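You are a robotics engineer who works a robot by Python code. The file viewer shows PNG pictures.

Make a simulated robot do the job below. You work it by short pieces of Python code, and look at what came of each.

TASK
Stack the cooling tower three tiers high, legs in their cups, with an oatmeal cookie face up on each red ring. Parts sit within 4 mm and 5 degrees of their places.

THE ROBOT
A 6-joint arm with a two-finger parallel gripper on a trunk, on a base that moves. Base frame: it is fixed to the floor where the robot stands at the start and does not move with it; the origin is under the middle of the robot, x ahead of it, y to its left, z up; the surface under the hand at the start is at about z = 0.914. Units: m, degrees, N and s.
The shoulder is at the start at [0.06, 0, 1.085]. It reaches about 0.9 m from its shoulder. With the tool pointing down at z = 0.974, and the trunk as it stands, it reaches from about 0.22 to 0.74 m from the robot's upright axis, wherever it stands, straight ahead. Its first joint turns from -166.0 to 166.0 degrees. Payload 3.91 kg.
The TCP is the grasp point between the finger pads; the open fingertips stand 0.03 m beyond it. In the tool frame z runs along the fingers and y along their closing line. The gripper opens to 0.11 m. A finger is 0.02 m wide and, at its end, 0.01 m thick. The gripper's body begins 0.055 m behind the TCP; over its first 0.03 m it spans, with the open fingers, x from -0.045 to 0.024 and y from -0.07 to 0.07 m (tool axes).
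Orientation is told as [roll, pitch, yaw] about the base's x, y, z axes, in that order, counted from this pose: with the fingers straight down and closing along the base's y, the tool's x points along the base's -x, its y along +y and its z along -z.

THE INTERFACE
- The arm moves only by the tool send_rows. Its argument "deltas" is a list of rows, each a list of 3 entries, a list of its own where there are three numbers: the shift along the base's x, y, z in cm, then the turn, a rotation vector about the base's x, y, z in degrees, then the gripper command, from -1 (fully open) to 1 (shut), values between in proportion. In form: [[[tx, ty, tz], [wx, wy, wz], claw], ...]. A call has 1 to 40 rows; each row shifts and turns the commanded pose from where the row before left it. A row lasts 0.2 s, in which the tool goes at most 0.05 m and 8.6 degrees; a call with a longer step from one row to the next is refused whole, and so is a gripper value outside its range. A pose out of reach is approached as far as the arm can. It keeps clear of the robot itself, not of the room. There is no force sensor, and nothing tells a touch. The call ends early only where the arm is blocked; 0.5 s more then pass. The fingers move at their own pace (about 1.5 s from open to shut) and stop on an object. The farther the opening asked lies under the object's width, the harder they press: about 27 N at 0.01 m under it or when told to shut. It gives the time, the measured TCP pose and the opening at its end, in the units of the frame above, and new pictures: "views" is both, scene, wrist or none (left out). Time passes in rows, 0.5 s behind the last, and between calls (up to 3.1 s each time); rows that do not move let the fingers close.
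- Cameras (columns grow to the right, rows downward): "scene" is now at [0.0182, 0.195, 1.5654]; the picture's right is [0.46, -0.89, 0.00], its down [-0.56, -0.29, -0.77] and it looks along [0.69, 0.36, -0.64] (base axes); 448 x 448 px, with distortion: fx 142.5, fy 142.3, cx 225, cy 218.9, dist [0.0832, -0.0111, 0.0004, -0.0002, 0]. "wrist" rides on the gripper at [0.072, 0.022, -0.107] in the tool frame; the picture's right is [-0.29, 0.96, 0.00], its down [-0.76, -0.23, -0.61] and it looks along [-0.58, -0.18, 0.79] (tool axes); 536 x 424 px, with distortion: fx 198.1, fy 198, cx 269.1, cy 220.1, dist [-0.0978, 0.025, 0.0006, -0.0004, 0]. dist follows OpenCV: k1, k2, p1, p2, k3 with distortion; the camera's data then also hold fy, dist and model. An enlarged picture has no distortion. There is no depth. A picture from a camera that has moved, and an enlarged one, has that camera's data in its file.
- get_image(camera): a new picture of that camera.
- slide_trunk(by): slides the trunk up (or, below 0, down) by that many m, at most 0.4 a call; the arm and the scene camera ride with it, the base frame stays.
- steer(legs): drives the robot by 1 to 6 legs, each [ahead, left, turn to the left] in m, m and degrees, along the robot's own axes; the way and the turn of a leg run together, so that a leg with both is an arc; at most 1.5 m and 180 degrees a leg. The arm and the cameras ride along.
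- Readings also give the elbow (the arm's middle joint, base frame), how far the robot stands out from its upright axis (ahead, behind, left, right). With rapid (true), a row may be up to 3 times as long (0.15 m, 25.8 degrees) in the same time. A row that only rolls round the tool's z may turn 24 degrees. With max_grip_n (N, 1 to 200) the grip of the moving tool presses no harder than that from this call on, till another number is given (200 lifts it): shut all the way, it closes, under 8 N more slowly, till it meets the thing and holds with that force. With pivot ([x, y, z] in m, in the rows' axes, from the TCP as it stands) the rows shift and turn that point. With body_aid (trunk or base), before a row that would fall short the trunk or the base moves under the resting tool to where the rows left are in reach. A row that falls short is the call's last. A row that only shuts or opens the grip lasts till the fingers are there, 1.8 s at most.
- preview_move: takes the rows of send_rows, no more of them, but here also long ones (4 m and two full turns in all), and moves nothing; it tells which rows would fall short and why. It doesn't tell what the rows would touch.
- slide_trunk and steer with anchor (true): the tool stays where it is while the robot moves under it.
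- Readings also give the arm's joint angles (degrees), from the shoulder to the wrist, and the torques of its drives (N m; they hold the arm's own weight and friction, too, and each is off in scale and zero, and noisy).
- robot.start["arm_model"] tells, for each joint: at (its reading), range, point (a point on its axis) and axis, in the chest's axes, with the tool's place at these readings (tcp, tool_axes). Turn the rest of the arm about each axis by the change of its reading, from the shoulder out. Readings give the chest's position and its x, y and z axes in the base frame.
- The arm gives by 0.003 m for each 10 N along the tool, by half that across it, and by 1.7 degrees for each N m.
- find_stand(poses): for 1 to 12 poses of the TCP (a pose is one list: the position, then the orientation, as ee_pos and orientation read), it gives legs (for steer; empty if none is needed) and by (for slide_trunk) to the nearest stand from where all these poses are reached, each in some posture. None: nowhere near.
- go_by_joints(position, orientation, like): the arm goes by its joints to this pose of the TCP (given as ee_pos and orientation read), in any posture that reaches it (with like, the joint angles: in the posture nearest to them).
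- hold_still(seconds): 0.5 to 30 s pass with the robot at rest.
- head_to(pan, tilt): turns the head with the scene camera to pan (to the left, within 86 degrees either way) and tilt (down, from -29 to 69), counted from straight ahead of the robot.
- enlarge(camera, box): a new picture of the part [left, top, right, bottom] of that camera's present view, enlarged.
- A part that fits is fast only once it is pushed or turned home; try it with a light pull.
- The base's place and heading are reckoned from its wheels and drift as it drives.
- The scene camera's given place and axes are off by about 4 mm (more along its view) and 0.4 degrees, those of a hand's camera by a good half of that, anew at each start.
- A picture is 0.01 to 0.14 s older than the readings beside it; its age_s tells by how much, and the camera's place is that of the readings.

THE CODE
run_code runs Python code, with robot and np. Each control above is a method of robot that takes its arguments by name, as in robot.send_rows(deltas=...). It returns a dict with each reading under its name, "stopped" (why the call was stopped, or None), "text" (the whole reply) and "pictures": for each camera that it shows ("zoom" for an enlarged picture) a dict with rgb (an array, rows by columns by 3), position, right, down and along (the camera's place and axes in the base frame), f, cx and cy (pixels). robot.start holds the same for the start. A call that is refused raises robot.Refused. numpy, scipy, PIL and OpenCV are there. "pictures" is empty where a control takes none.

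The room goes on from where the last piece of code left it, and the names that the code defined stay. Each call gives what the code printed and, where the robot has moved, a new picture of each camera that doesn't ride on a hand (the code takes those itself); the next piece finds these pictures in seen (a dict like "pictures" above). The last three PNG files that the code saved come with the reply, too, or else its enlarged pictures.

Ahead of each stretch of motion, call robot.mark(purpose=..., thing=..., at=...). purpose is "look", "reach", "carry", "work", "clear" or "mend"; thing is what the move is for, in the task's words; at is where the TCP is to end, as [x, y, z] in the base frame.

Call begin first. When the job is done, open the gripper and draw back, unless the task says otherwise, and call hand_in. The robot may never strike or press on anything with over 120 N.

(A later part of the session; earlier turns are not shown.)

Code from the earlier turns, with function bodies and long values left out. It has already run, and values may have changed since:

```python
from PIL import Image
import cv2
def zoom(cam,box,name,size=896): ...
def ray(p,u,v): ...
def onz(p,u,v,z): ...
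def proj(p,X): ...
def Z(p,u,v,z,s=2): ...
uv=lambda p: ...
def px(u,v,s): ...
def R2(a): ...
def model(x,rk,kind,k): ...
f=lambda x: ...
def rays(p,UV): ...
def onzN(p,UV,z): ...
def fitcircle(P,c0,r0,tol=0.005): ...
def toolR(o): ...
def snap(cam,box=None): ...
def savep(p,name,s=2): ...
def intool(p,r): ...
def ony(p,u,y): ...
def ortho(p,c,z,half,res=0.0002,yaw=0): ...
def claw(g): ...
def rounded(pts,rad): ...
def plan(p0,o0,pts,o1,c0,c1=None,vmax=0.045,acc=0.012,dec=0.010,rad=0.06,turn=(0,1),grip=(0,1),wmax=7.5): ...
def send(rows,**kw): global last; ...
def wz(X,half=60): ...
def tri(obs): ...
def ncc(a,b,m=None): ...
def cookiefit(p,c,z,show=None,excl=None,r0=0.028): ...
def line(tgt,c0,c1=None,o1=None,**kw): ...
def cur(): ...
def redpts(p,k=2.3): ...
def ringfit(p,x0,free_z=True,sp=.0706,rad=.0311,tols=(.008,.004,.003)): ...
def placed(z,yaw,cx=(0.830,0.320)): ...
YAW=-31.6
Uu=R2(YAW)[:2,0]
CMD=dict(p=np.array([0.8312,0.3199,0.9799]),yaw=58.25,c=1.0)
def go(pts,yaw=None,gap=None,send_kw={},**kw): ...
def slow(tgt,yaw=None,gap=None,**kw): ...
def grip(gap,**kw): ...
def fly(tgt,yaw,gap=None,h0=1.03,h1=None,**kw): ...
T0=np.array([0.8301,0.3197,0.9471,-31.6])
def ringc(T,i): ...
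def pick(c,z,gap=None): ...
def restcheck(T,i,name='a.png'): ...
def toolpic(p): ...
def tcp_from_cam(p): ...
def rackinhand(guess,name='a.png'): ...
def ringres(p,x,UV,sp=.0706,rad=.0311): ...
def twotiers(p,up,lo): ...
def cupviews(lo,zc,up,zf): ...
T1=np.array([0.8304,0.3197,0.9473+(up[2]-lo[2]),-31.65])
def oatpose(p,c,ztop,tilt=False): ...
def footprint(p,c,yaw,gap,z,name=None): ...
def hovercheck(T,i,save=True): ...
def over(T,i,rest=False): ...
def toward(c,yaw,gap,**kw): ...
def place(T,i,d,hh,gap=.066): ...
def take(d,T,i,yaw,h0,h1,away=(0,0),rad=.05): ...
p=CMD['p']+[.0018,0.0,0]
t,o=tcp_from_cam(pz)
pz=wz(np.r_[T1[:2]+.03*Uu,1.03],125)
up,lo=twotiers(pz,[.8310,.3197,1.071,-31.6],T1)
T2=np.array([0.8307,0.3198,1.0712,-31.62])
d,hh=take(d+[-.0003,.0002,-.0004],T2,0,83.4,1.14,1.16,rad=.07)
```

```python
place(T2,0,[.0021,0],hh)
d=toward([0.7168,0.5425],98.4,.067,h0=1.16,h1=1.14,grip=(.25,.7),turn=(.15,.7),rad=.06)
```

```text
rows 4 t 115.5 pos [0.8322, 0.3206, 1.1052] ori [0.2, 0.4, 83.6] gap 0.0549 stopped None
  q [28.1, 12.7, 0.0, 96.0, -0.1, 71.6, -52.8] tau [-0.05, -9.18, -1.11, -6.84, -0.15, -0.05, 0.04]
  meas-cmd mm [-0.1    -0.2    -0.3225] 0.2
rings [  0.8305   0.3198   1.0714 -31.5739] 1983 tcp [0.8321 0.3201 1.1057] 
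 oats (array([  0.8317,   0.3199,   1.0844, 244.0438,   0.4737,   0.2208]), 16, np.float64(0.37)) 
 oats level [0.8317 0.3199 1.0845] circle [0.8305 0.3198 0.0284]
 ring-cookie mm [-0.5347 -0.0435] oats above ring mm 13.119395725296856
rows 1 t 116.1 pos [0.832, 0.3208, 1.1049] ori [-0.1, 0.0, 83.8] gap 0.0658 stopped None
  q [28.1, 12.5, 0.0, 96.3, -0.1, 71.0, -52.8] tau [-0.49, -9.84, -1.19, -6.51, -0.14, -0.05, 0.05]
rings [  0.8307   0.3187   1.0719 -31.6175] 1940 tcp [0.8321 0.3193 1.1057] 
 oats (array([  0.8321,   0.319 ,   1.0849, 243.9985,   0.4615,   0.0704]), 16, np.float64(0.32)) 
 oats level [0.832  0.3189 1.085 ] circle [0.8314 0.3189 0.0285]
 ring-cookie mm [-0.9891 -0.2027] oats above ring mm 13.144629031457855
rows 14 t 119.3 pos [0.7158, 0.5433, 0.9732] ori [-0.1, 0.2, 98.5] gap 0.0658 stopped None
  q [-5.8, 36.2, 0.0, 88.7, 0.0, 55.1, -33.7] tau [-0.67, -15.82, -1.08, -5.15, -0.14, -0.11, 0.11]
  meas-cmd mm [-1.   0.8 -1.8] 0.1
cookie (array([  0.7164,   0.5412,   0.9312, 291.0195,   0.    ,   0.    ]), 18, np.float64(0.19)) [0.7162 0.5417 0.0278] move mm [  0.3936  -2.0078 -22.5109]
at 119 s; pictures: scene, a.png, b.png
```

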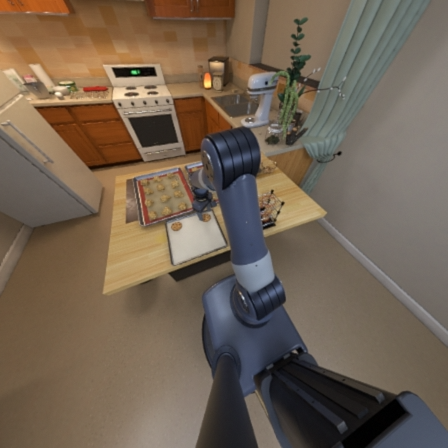

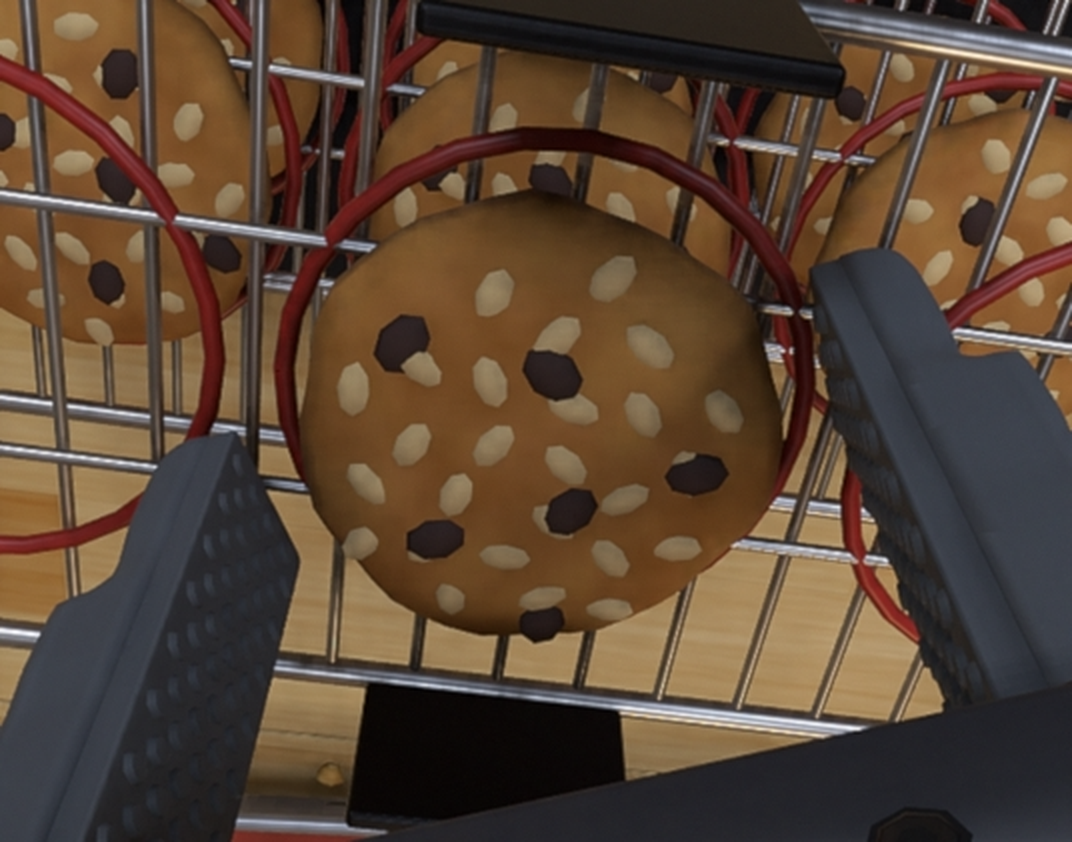

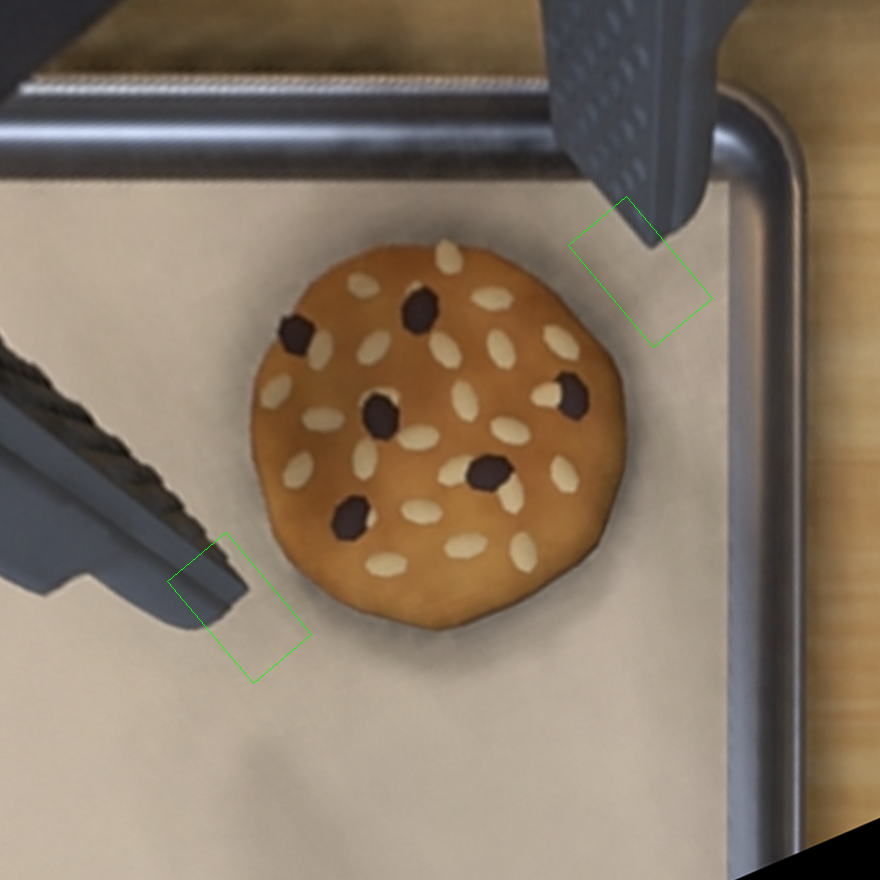

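```python
d,hh=take(d+[-.0002,.0003,-.0005],T2,1,113.4,1.155,1.162,rad=.06)
```

```text
rows 4 t 120.4 pos [0.7177, 0.541, 0.9517] ori [-0.1, 0.2, 98.5] gap 0.0658 stopped None
  q [-5.6, 38.5, 0.0, 90.0, 0.0, 51.6, -33.9] tau [-0.58, -16.42, -0.69, -4.87, -0.21, -0.09, 0.13]
  meas-cmd mm [ 0.7064  0.2078 -0.2891] 0.1
in fingers mm [ -0.2251  -0.1481 -20.4606] (17, np.float64(0.31))
rows 1 t 121.9 pos [0.7177, 0.5414, 0.9522] ori [0.2, -0.1, 98.4] gap 0.0552 stopped None
  q [-5.5, 38.4, 0.0, 89.9, 0.2, 51.7, -34.2] tau [0.04, -14.84, -0.85, -5.38, -0.06, -0.06, 0.08]
rows 16 t 125.5 pos [0.8921, 0.2823, 1.118] ori [0.3, -0.1, 113.2] gap 0.0552 stopped None
  q [37.4, 17.2, 0.0, 87.9, 0.1, 75.0, -91.8] tau [-0.07, -11.72, -1.18, -6.64, -0.23, -0.08, 0.15]
  meas-cmd mm [ 1.781  -1.4856 -2.2   ] -0.2
rings [  0.8302   0.3199   1.0714 -31.633 ] 449 tcp [0.892  0.282  1.1196] 
 oats (array([  0.8918,   0.2819,   1.0983, 305.8865,   0.2293,   1.0188]), 17, np.float64(0.41)) 
 oats level [0.8918 0.2818 1.0985] circle [0.8912 0.2812 0.0286]
 ring-cookie mm [-1.234   1.3245] oats above ring mm 27.146880654806303
at 126 s; pictures: scene, b.png, a.png
```

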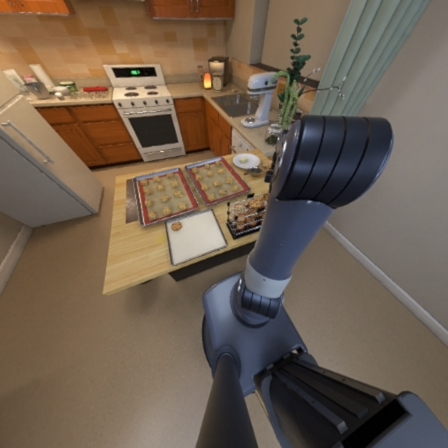

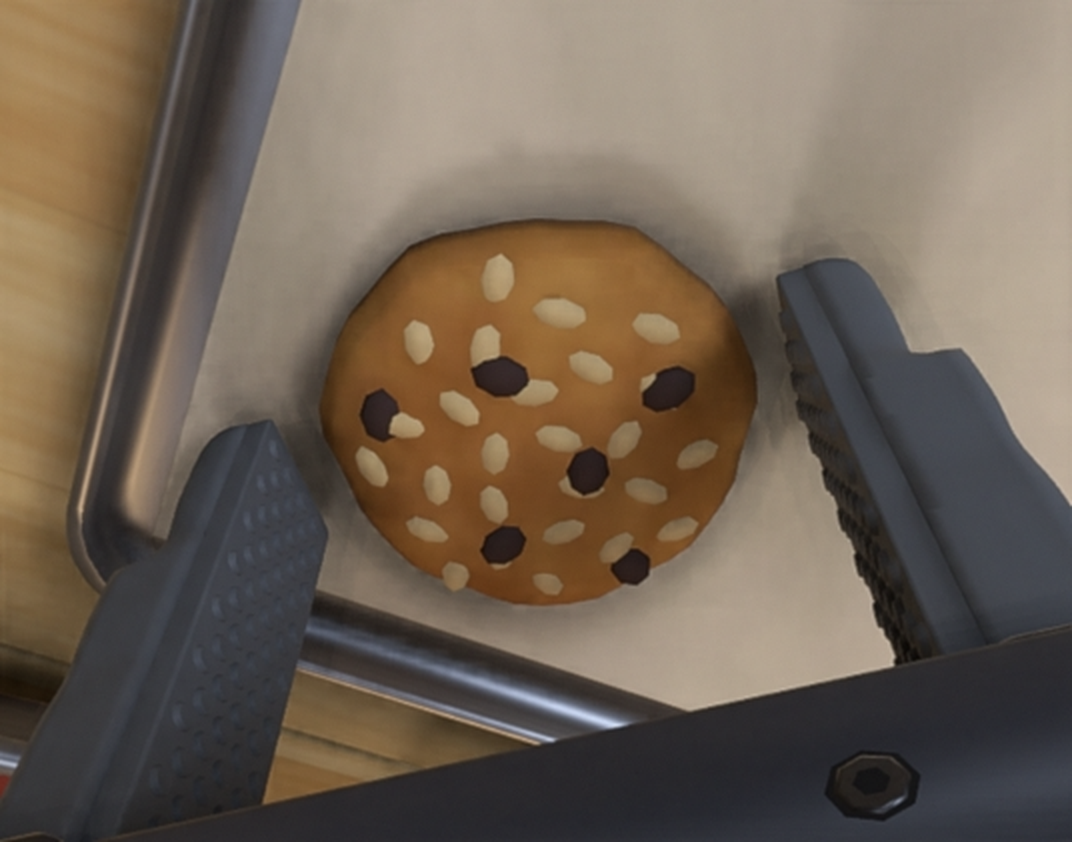

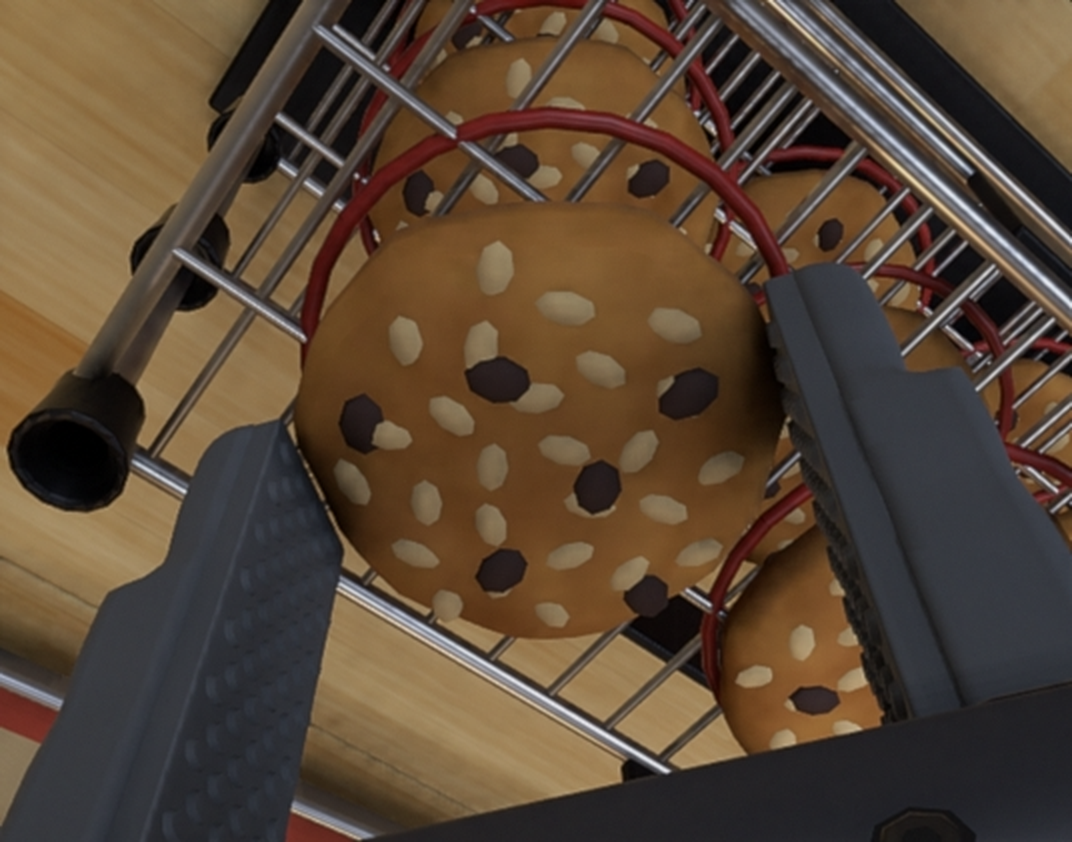

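```python
place(T2,1,d*.8,hh)
d=toward([0.5805,0.6265],98.4,.067,h0=1.165,h1=1.11,grip=(.25,.7),turn=(.15,.8),rad=.07)
```

```text
rows 4 t 126.7 pos [0.891, 0.2842, 1.1061] ori [0.3, -0.1, 113.2] gap 0.0552 stopped None
  q [37.1, 17.8, 0.0, 89.7, 0.1, 72.7, -91.5] tau [-0.31, -10.82, -1.25, -6.82, -0.19, 0.0, 0.09]
  meas-cmd mm [ 1.6682 -0.6452  0.2469] -0.2
rings [  0.8298   0.3197   1.0721 -31.6531] 510 tcp [0.8891 0.2833 1.1069] 
 oats (array([  0.8889,   0.2833,   1.0856, 305.8408,   0.2509,   0.9195]), 17, np.float64(0.48)) 
 oats level [0.8889 0.2832 1.0859] circle [0.8882 0.2832 0.0287]
 ring-cookie mm [ 1.3074 -0.5149] oats above ring mm 13.714808113446164
rows 1 t 127.2 pos [0.8912, 0.2846, 1.1058] ori [0.3, -0.1, 113.2] gap 0.066 stopped None
  q [37.1, 17.9, 0.0, 89.7, 0.1, 72.6, -91.4] tau [0.18, -11.59, -0.84, -6.98, -0.2, -0.05, 0.06]
rings [  0.8296   0.3195   1.0726 -31.6332] 453 tcp [0.8894 0.2837 1.1065] 
 oats (array([  0.8891,   0.2832,   1.0855, 305.8604,   0.0961,   0.3216]), 17, np.float64(0.33)) 
 oats level [0.8891 0.2832 1.0855] circle [0.8885 0.2833 0.0286]
 ring-cookie mm [ 0.9631 -0.7184] oats above ring mm 12.988675688509366
rows 18 t 131.7 pos [0.5815, 0.624, 0.9753] ori [-0.1, 0.0, 98.7] gap 0.066 stopped None
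  q [-24.5, 41.2, 0.0, 79.6, 0.0, 59.1, -15.3] tau [0.18, -17.78, -0.94, -5.51, -0.15, -0.1, 0.07]
  meas-cmd mm [ 1.  -2.5  0.3] 0.3
cookie (array([  0.5804,   0.6246,   0.9306, 197.0897,   0.    ,   0.    ]), 18, np.float64(0.2)) [0.5807 0.6254 0.0279] move mm [  0.0926   0.4755 -24.2817]
at 132 s; pictures: scene, a.png, b.png
```

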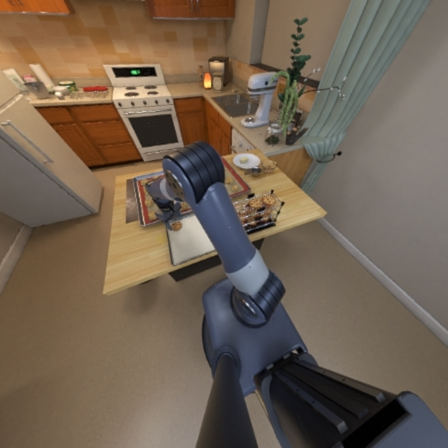

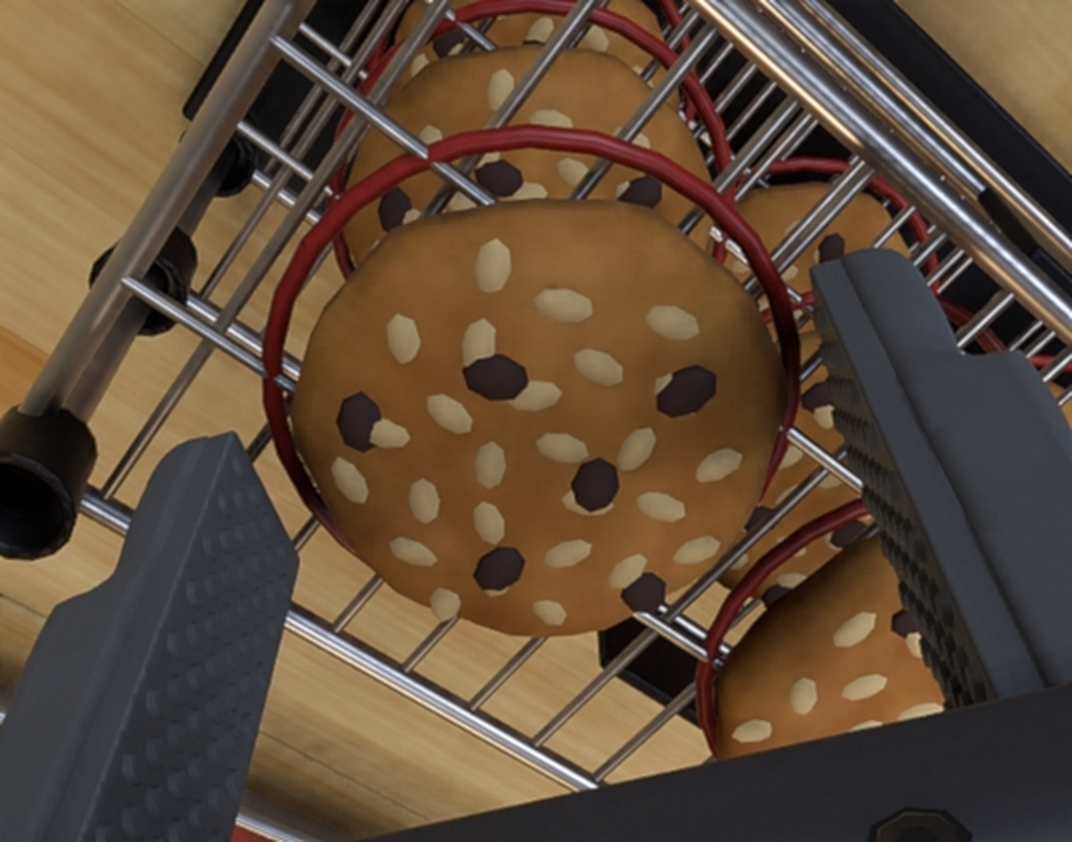

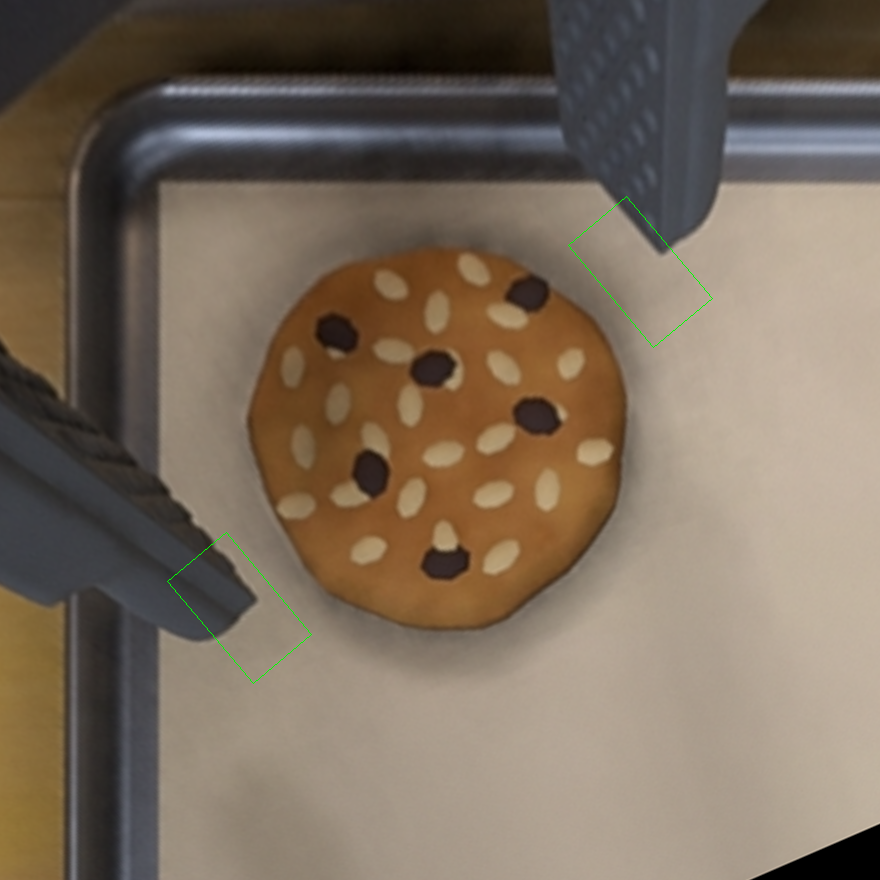

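```python
d,hh=take(d+[0,0,-.0003],T2,-1,110,1.13,1.16,rad=.06)
```

```text
rows 5 t 132.9 pos [0.5814, 0.6258, 0.9501] ori [-0.1, 0.0, 98.7] gap 0.066 stopped None
  q [-24.5, 43.5, 0.0, 80.5, 0.0, 55.9, -15.3] tau [-0.13, -17.96, -1.18, -5.49, -0.15, -0.09, 0.06]
  meas-cmd mm [ 0.8074 -1.1755 -0.3183] 0.3
in fingers mm [ -0.2849  -0.1253 -20.558 ] (17, np.float64(0.42))
rows 1 t 134.3 pos [0.5816, 0.626, 0.9502] ori [0.0, -0.1, 98.6] gap 0.0544 stopped None
  q [-24.4, 43.6, 0.0, 80.5, 0.2, 55.8, -15.5] tau [-0.11, -16.67, -0.66, -5.47, -0.23, -0.11, 0.07]
rows 16 t 138.4 pos [0.7702, 0.3567, 1.1211] ori [0.0, 0.2, 110.1] gap 0.0544 stopped None
  q [17.0, 7.2, 0.0, 99.4, -0.2, 73.6, -68.2] tau [-0.44, -7.38, -0.95, -6.58, -0.16, -0.1, 0.11]
  meas-cmd mm [ 0.119  -1.1144  0.9   ] 0.1
rings [  0.8316   0.3204   1.0705 -31.6411] 1596 tcp [0.7696 0.3567 1.1203] 
 oats (array([  0.7689,   0.3565,   1.0993, 208.6641,   0.3449,  -0.6204]), 15, np.float64(0.31)) 
 oats level [0.7689 0.3565 1.0994] circle [0.7689 0.3567 0.0284]
 ring-cookie mm [2.629  0.8472] oats above ring mm 28.96431065343874
at 138 s; pictures: scene, b.png, a.png
```

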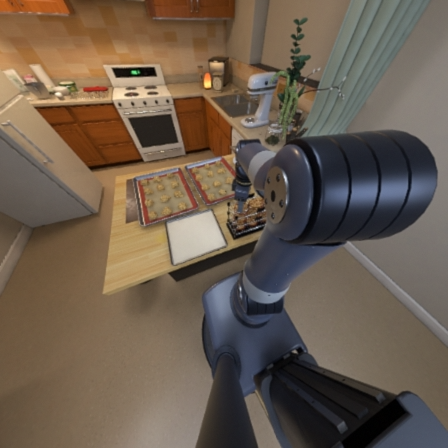

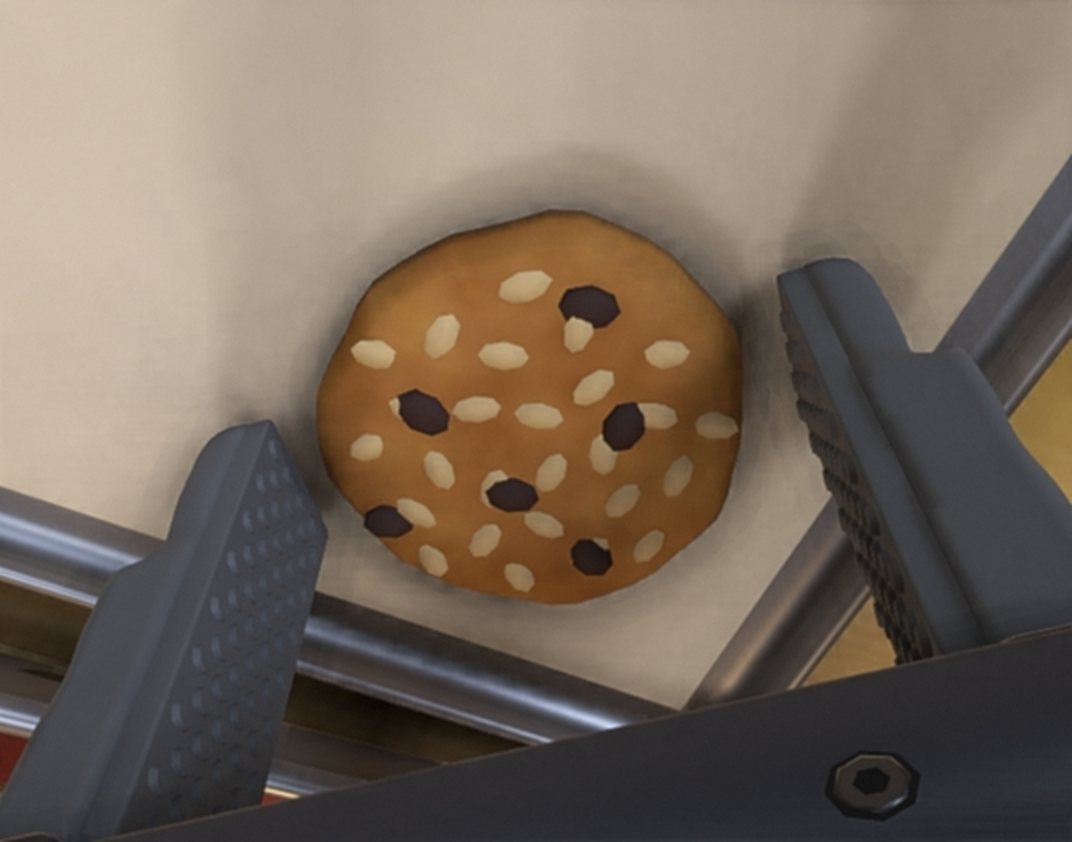

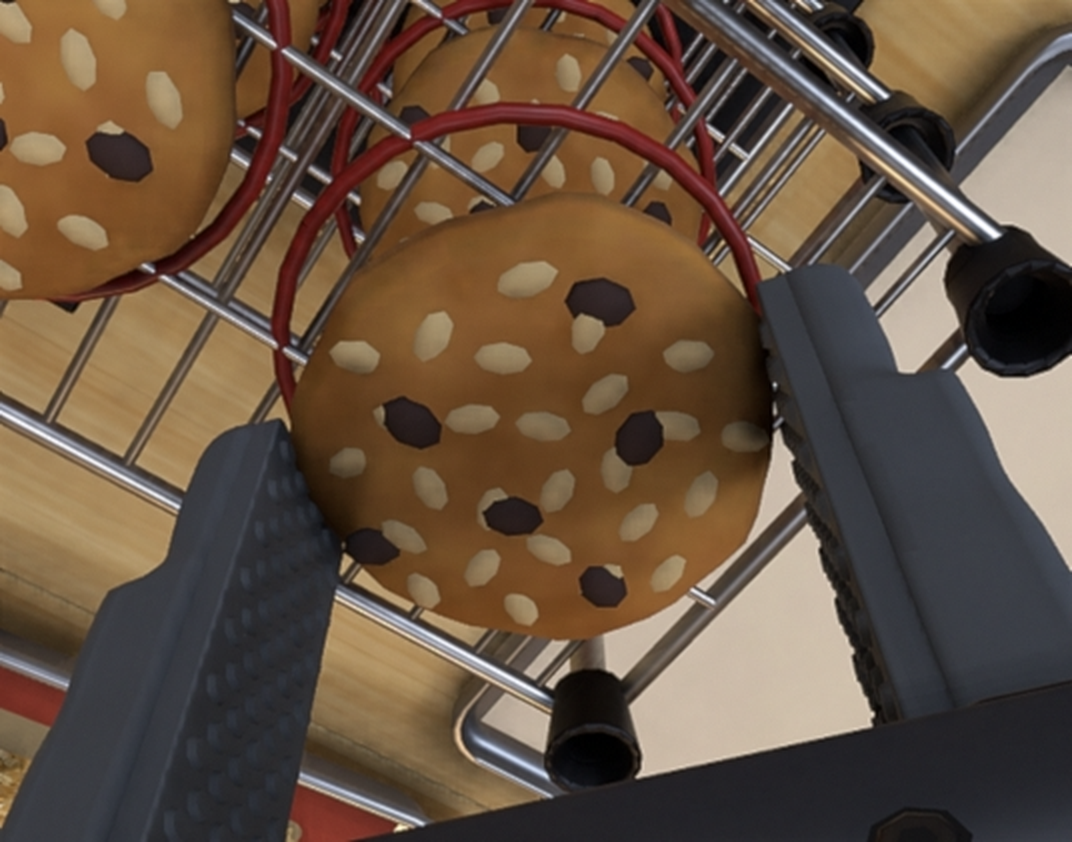

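```python
place(T2,-1,d*.85,hh)
p=CMD['p']; tgt=[0.54,0.60,1.165]
robot.mark(purpose='clear',thing='cooling tower',at=tgt)
go([[p[0],p[1],1.165],tgt],110,.11,grip=(.25,.8),rad=.05)
zf=zoom('scene',[220,182,292,244],'b.png',1344)
zg=zoom('scene',[95,130,335,310],'c.png',1100)
```

```text
rows 4 t 139.5 pos [0.773, 0.3571, 1.1047] ori [0.0, 0.2, 110.1] gap 0.0544 stopped None
  q [17.1, 8.6, 0.0, 100.7, -0.2, 70.7, -68.3] tau [-0.07, -7.08, -0.84, -6.34, -0.05, -0.05, 0.03]
  meas-cmd mm [ 0.6844 -1.4345  0.6643] 0.1
rings [  0.8314   0.3196   1.0717 -31.6218] 1898 tcp [0.7724 0.3573 1.1055] 
 oats (array([  0.7717,   0.3571,   1.0846, 208.6226,   0.7385,  -0.4924]), 15, np.float64(0.33)) 
 oats level [0.7717 0.3569 1.0849] circle [0.771  0.357  0.0286]
 ring-cookie mm [-0.0842 -0.3575] oats above ring mm 13.233510755400468
rows 1 t 140.1 pos [0.7722, 0.3595, 1.1031] ori [0.0, 0.3, 110.1] gap 0.0663 stopped None
  q [17.1, 8.8, 0.0, 100.8, -0.2, 70.5, -68.2] tau [-0.25, -8.62, -0.99, -6.41, -0.14, -0.04, 0.07]
rings [  0.8309   0.3195   1.0699 -31.5468] 1866 tcp [0.7716 0.3576 1.1023] 
 oats (array([  0.771 ,   0.3571,   1.0827, 208.7896,   0.8359,  -0.2465]), 17, np.float64(0.32)) 
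 oats level [0.771  0.3569 1.083 ] circle [0.7709 0.3572 0.0285]
 ring-cookie mm [-0.2937 -0.5526] oats above ring mm 13.177077607002818
rows 13 t 143.7 pos [0.5411, 0.6001, 1.1643] ori [0.1, -0.2, 110.2] gap 0.1096 stopped None
  q [-28.9, 25.3, 0.0, 69.3, 0.2, 85.3, -22.4] tau [0.2, -15.01, -0.94, -6.68, -0.13, 0.01, 0.02]
  meas-cmd mm [ 1.1  0.1 -0.7] 0.2
at 144 s; pictures: scene, a.png, b.png, c.png
```

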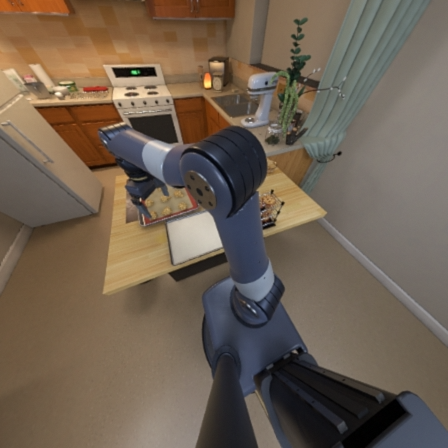

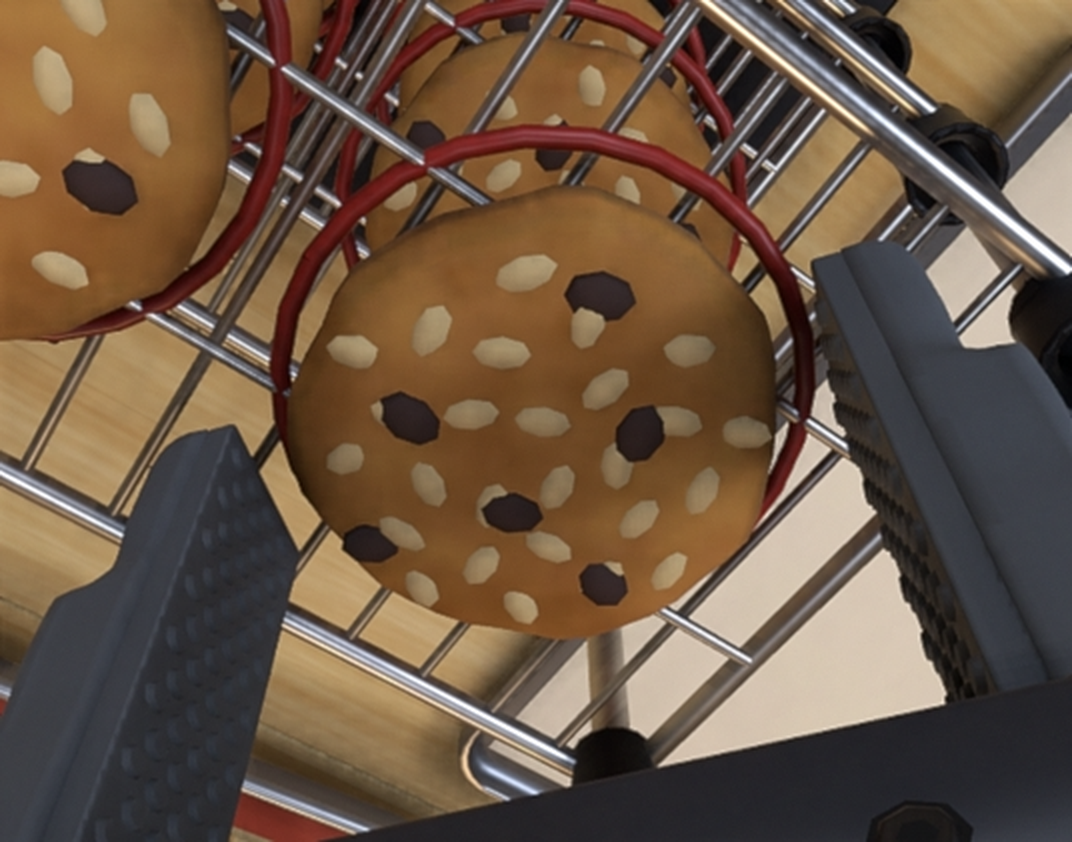

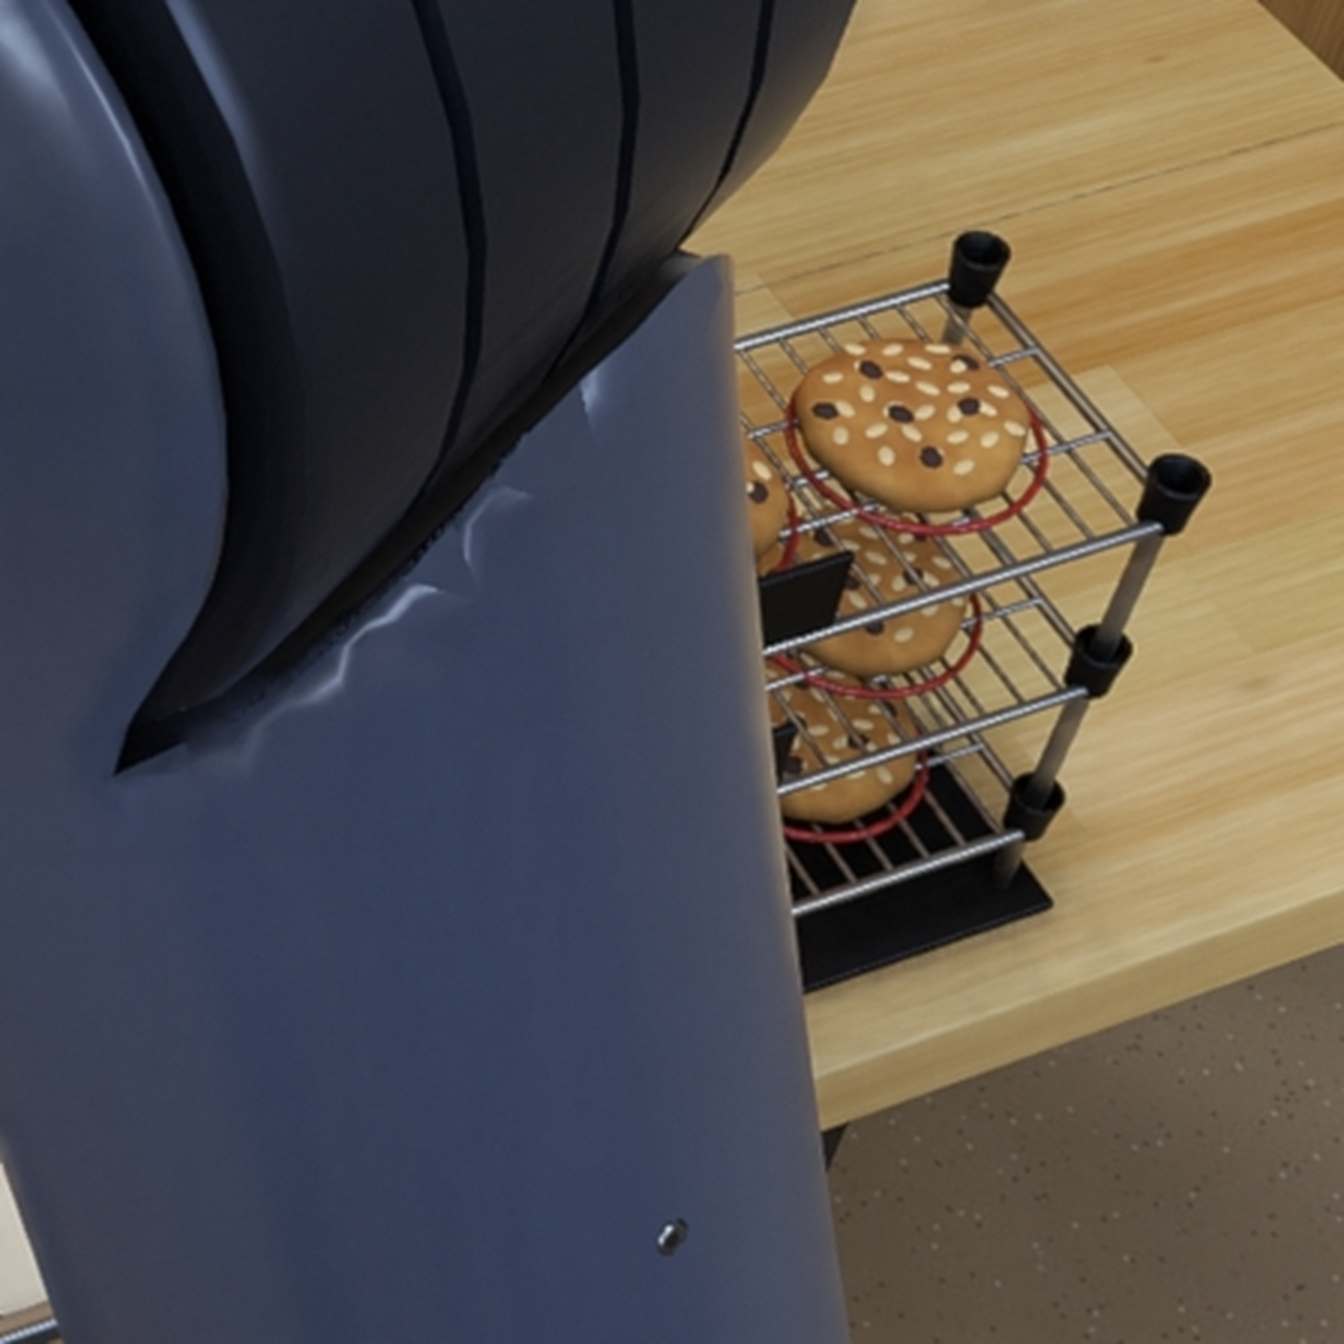

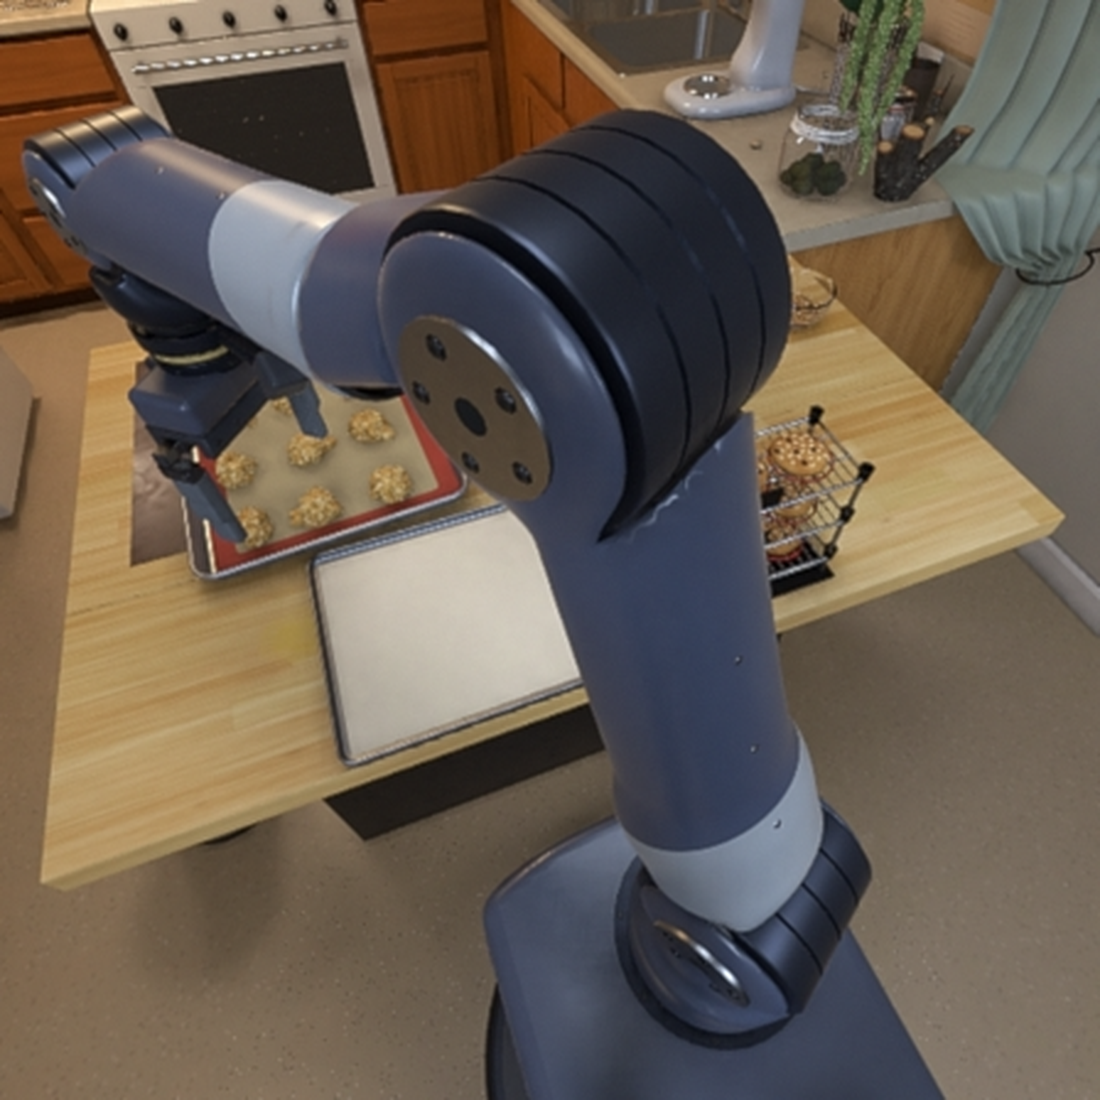

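```python
w,_=snap('wrist'); savep(w,'a.png')
print(proj(w,[np.r_[ringc(T2,-1),1.08],np.r_[ringc(T0,-1),.95]]))
ims=[]
for T in (T0,T1,T2):
    x=ringfit(zf,[.8393,.3217,T[2]-.0012,-31.65],False,tols=(.003,.002))[0]; c=ringc(x,1); print(x)
    im=ortho(zf,c,x[2]+.006,.045,.0002,YAW).copy(); cv2.circle(im,(225,225),142,(0,255,0),1); ims.append(im)
Image.fromarray(np.hstack(ims)).save('b.png')
```

```text
[[-110002.3201 -132577.1074]
 [   -241.7545    -583.2374]]
[  0.8388   0.3217   0.9459 -31.5239]
[  0.8317   0.3049   1.0078 -15.8356]
[  0.8381   0.3218   1.07   -31.5667]
at 144 s; pictures: a.png, b.png
```

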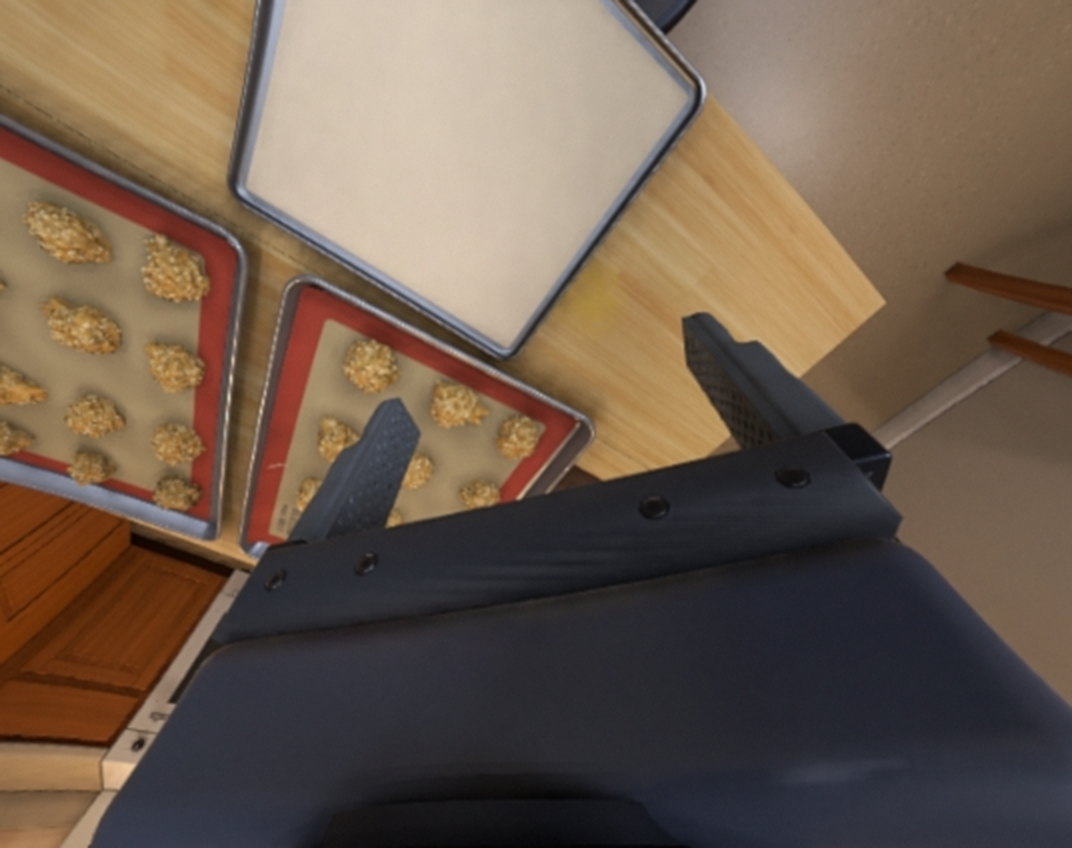

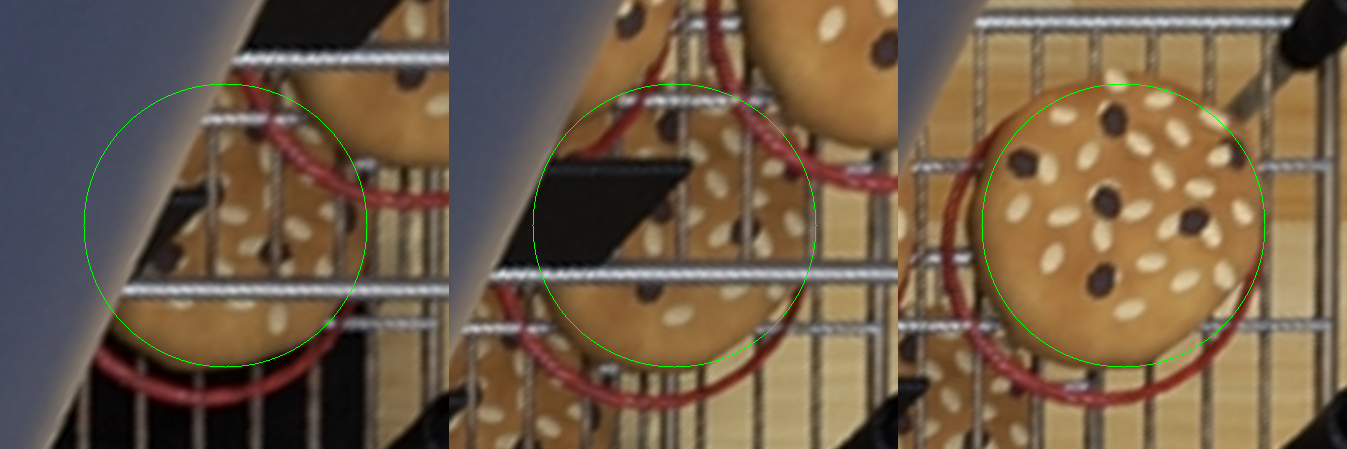

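Request:
hand_in()

```text
Handed in.
```

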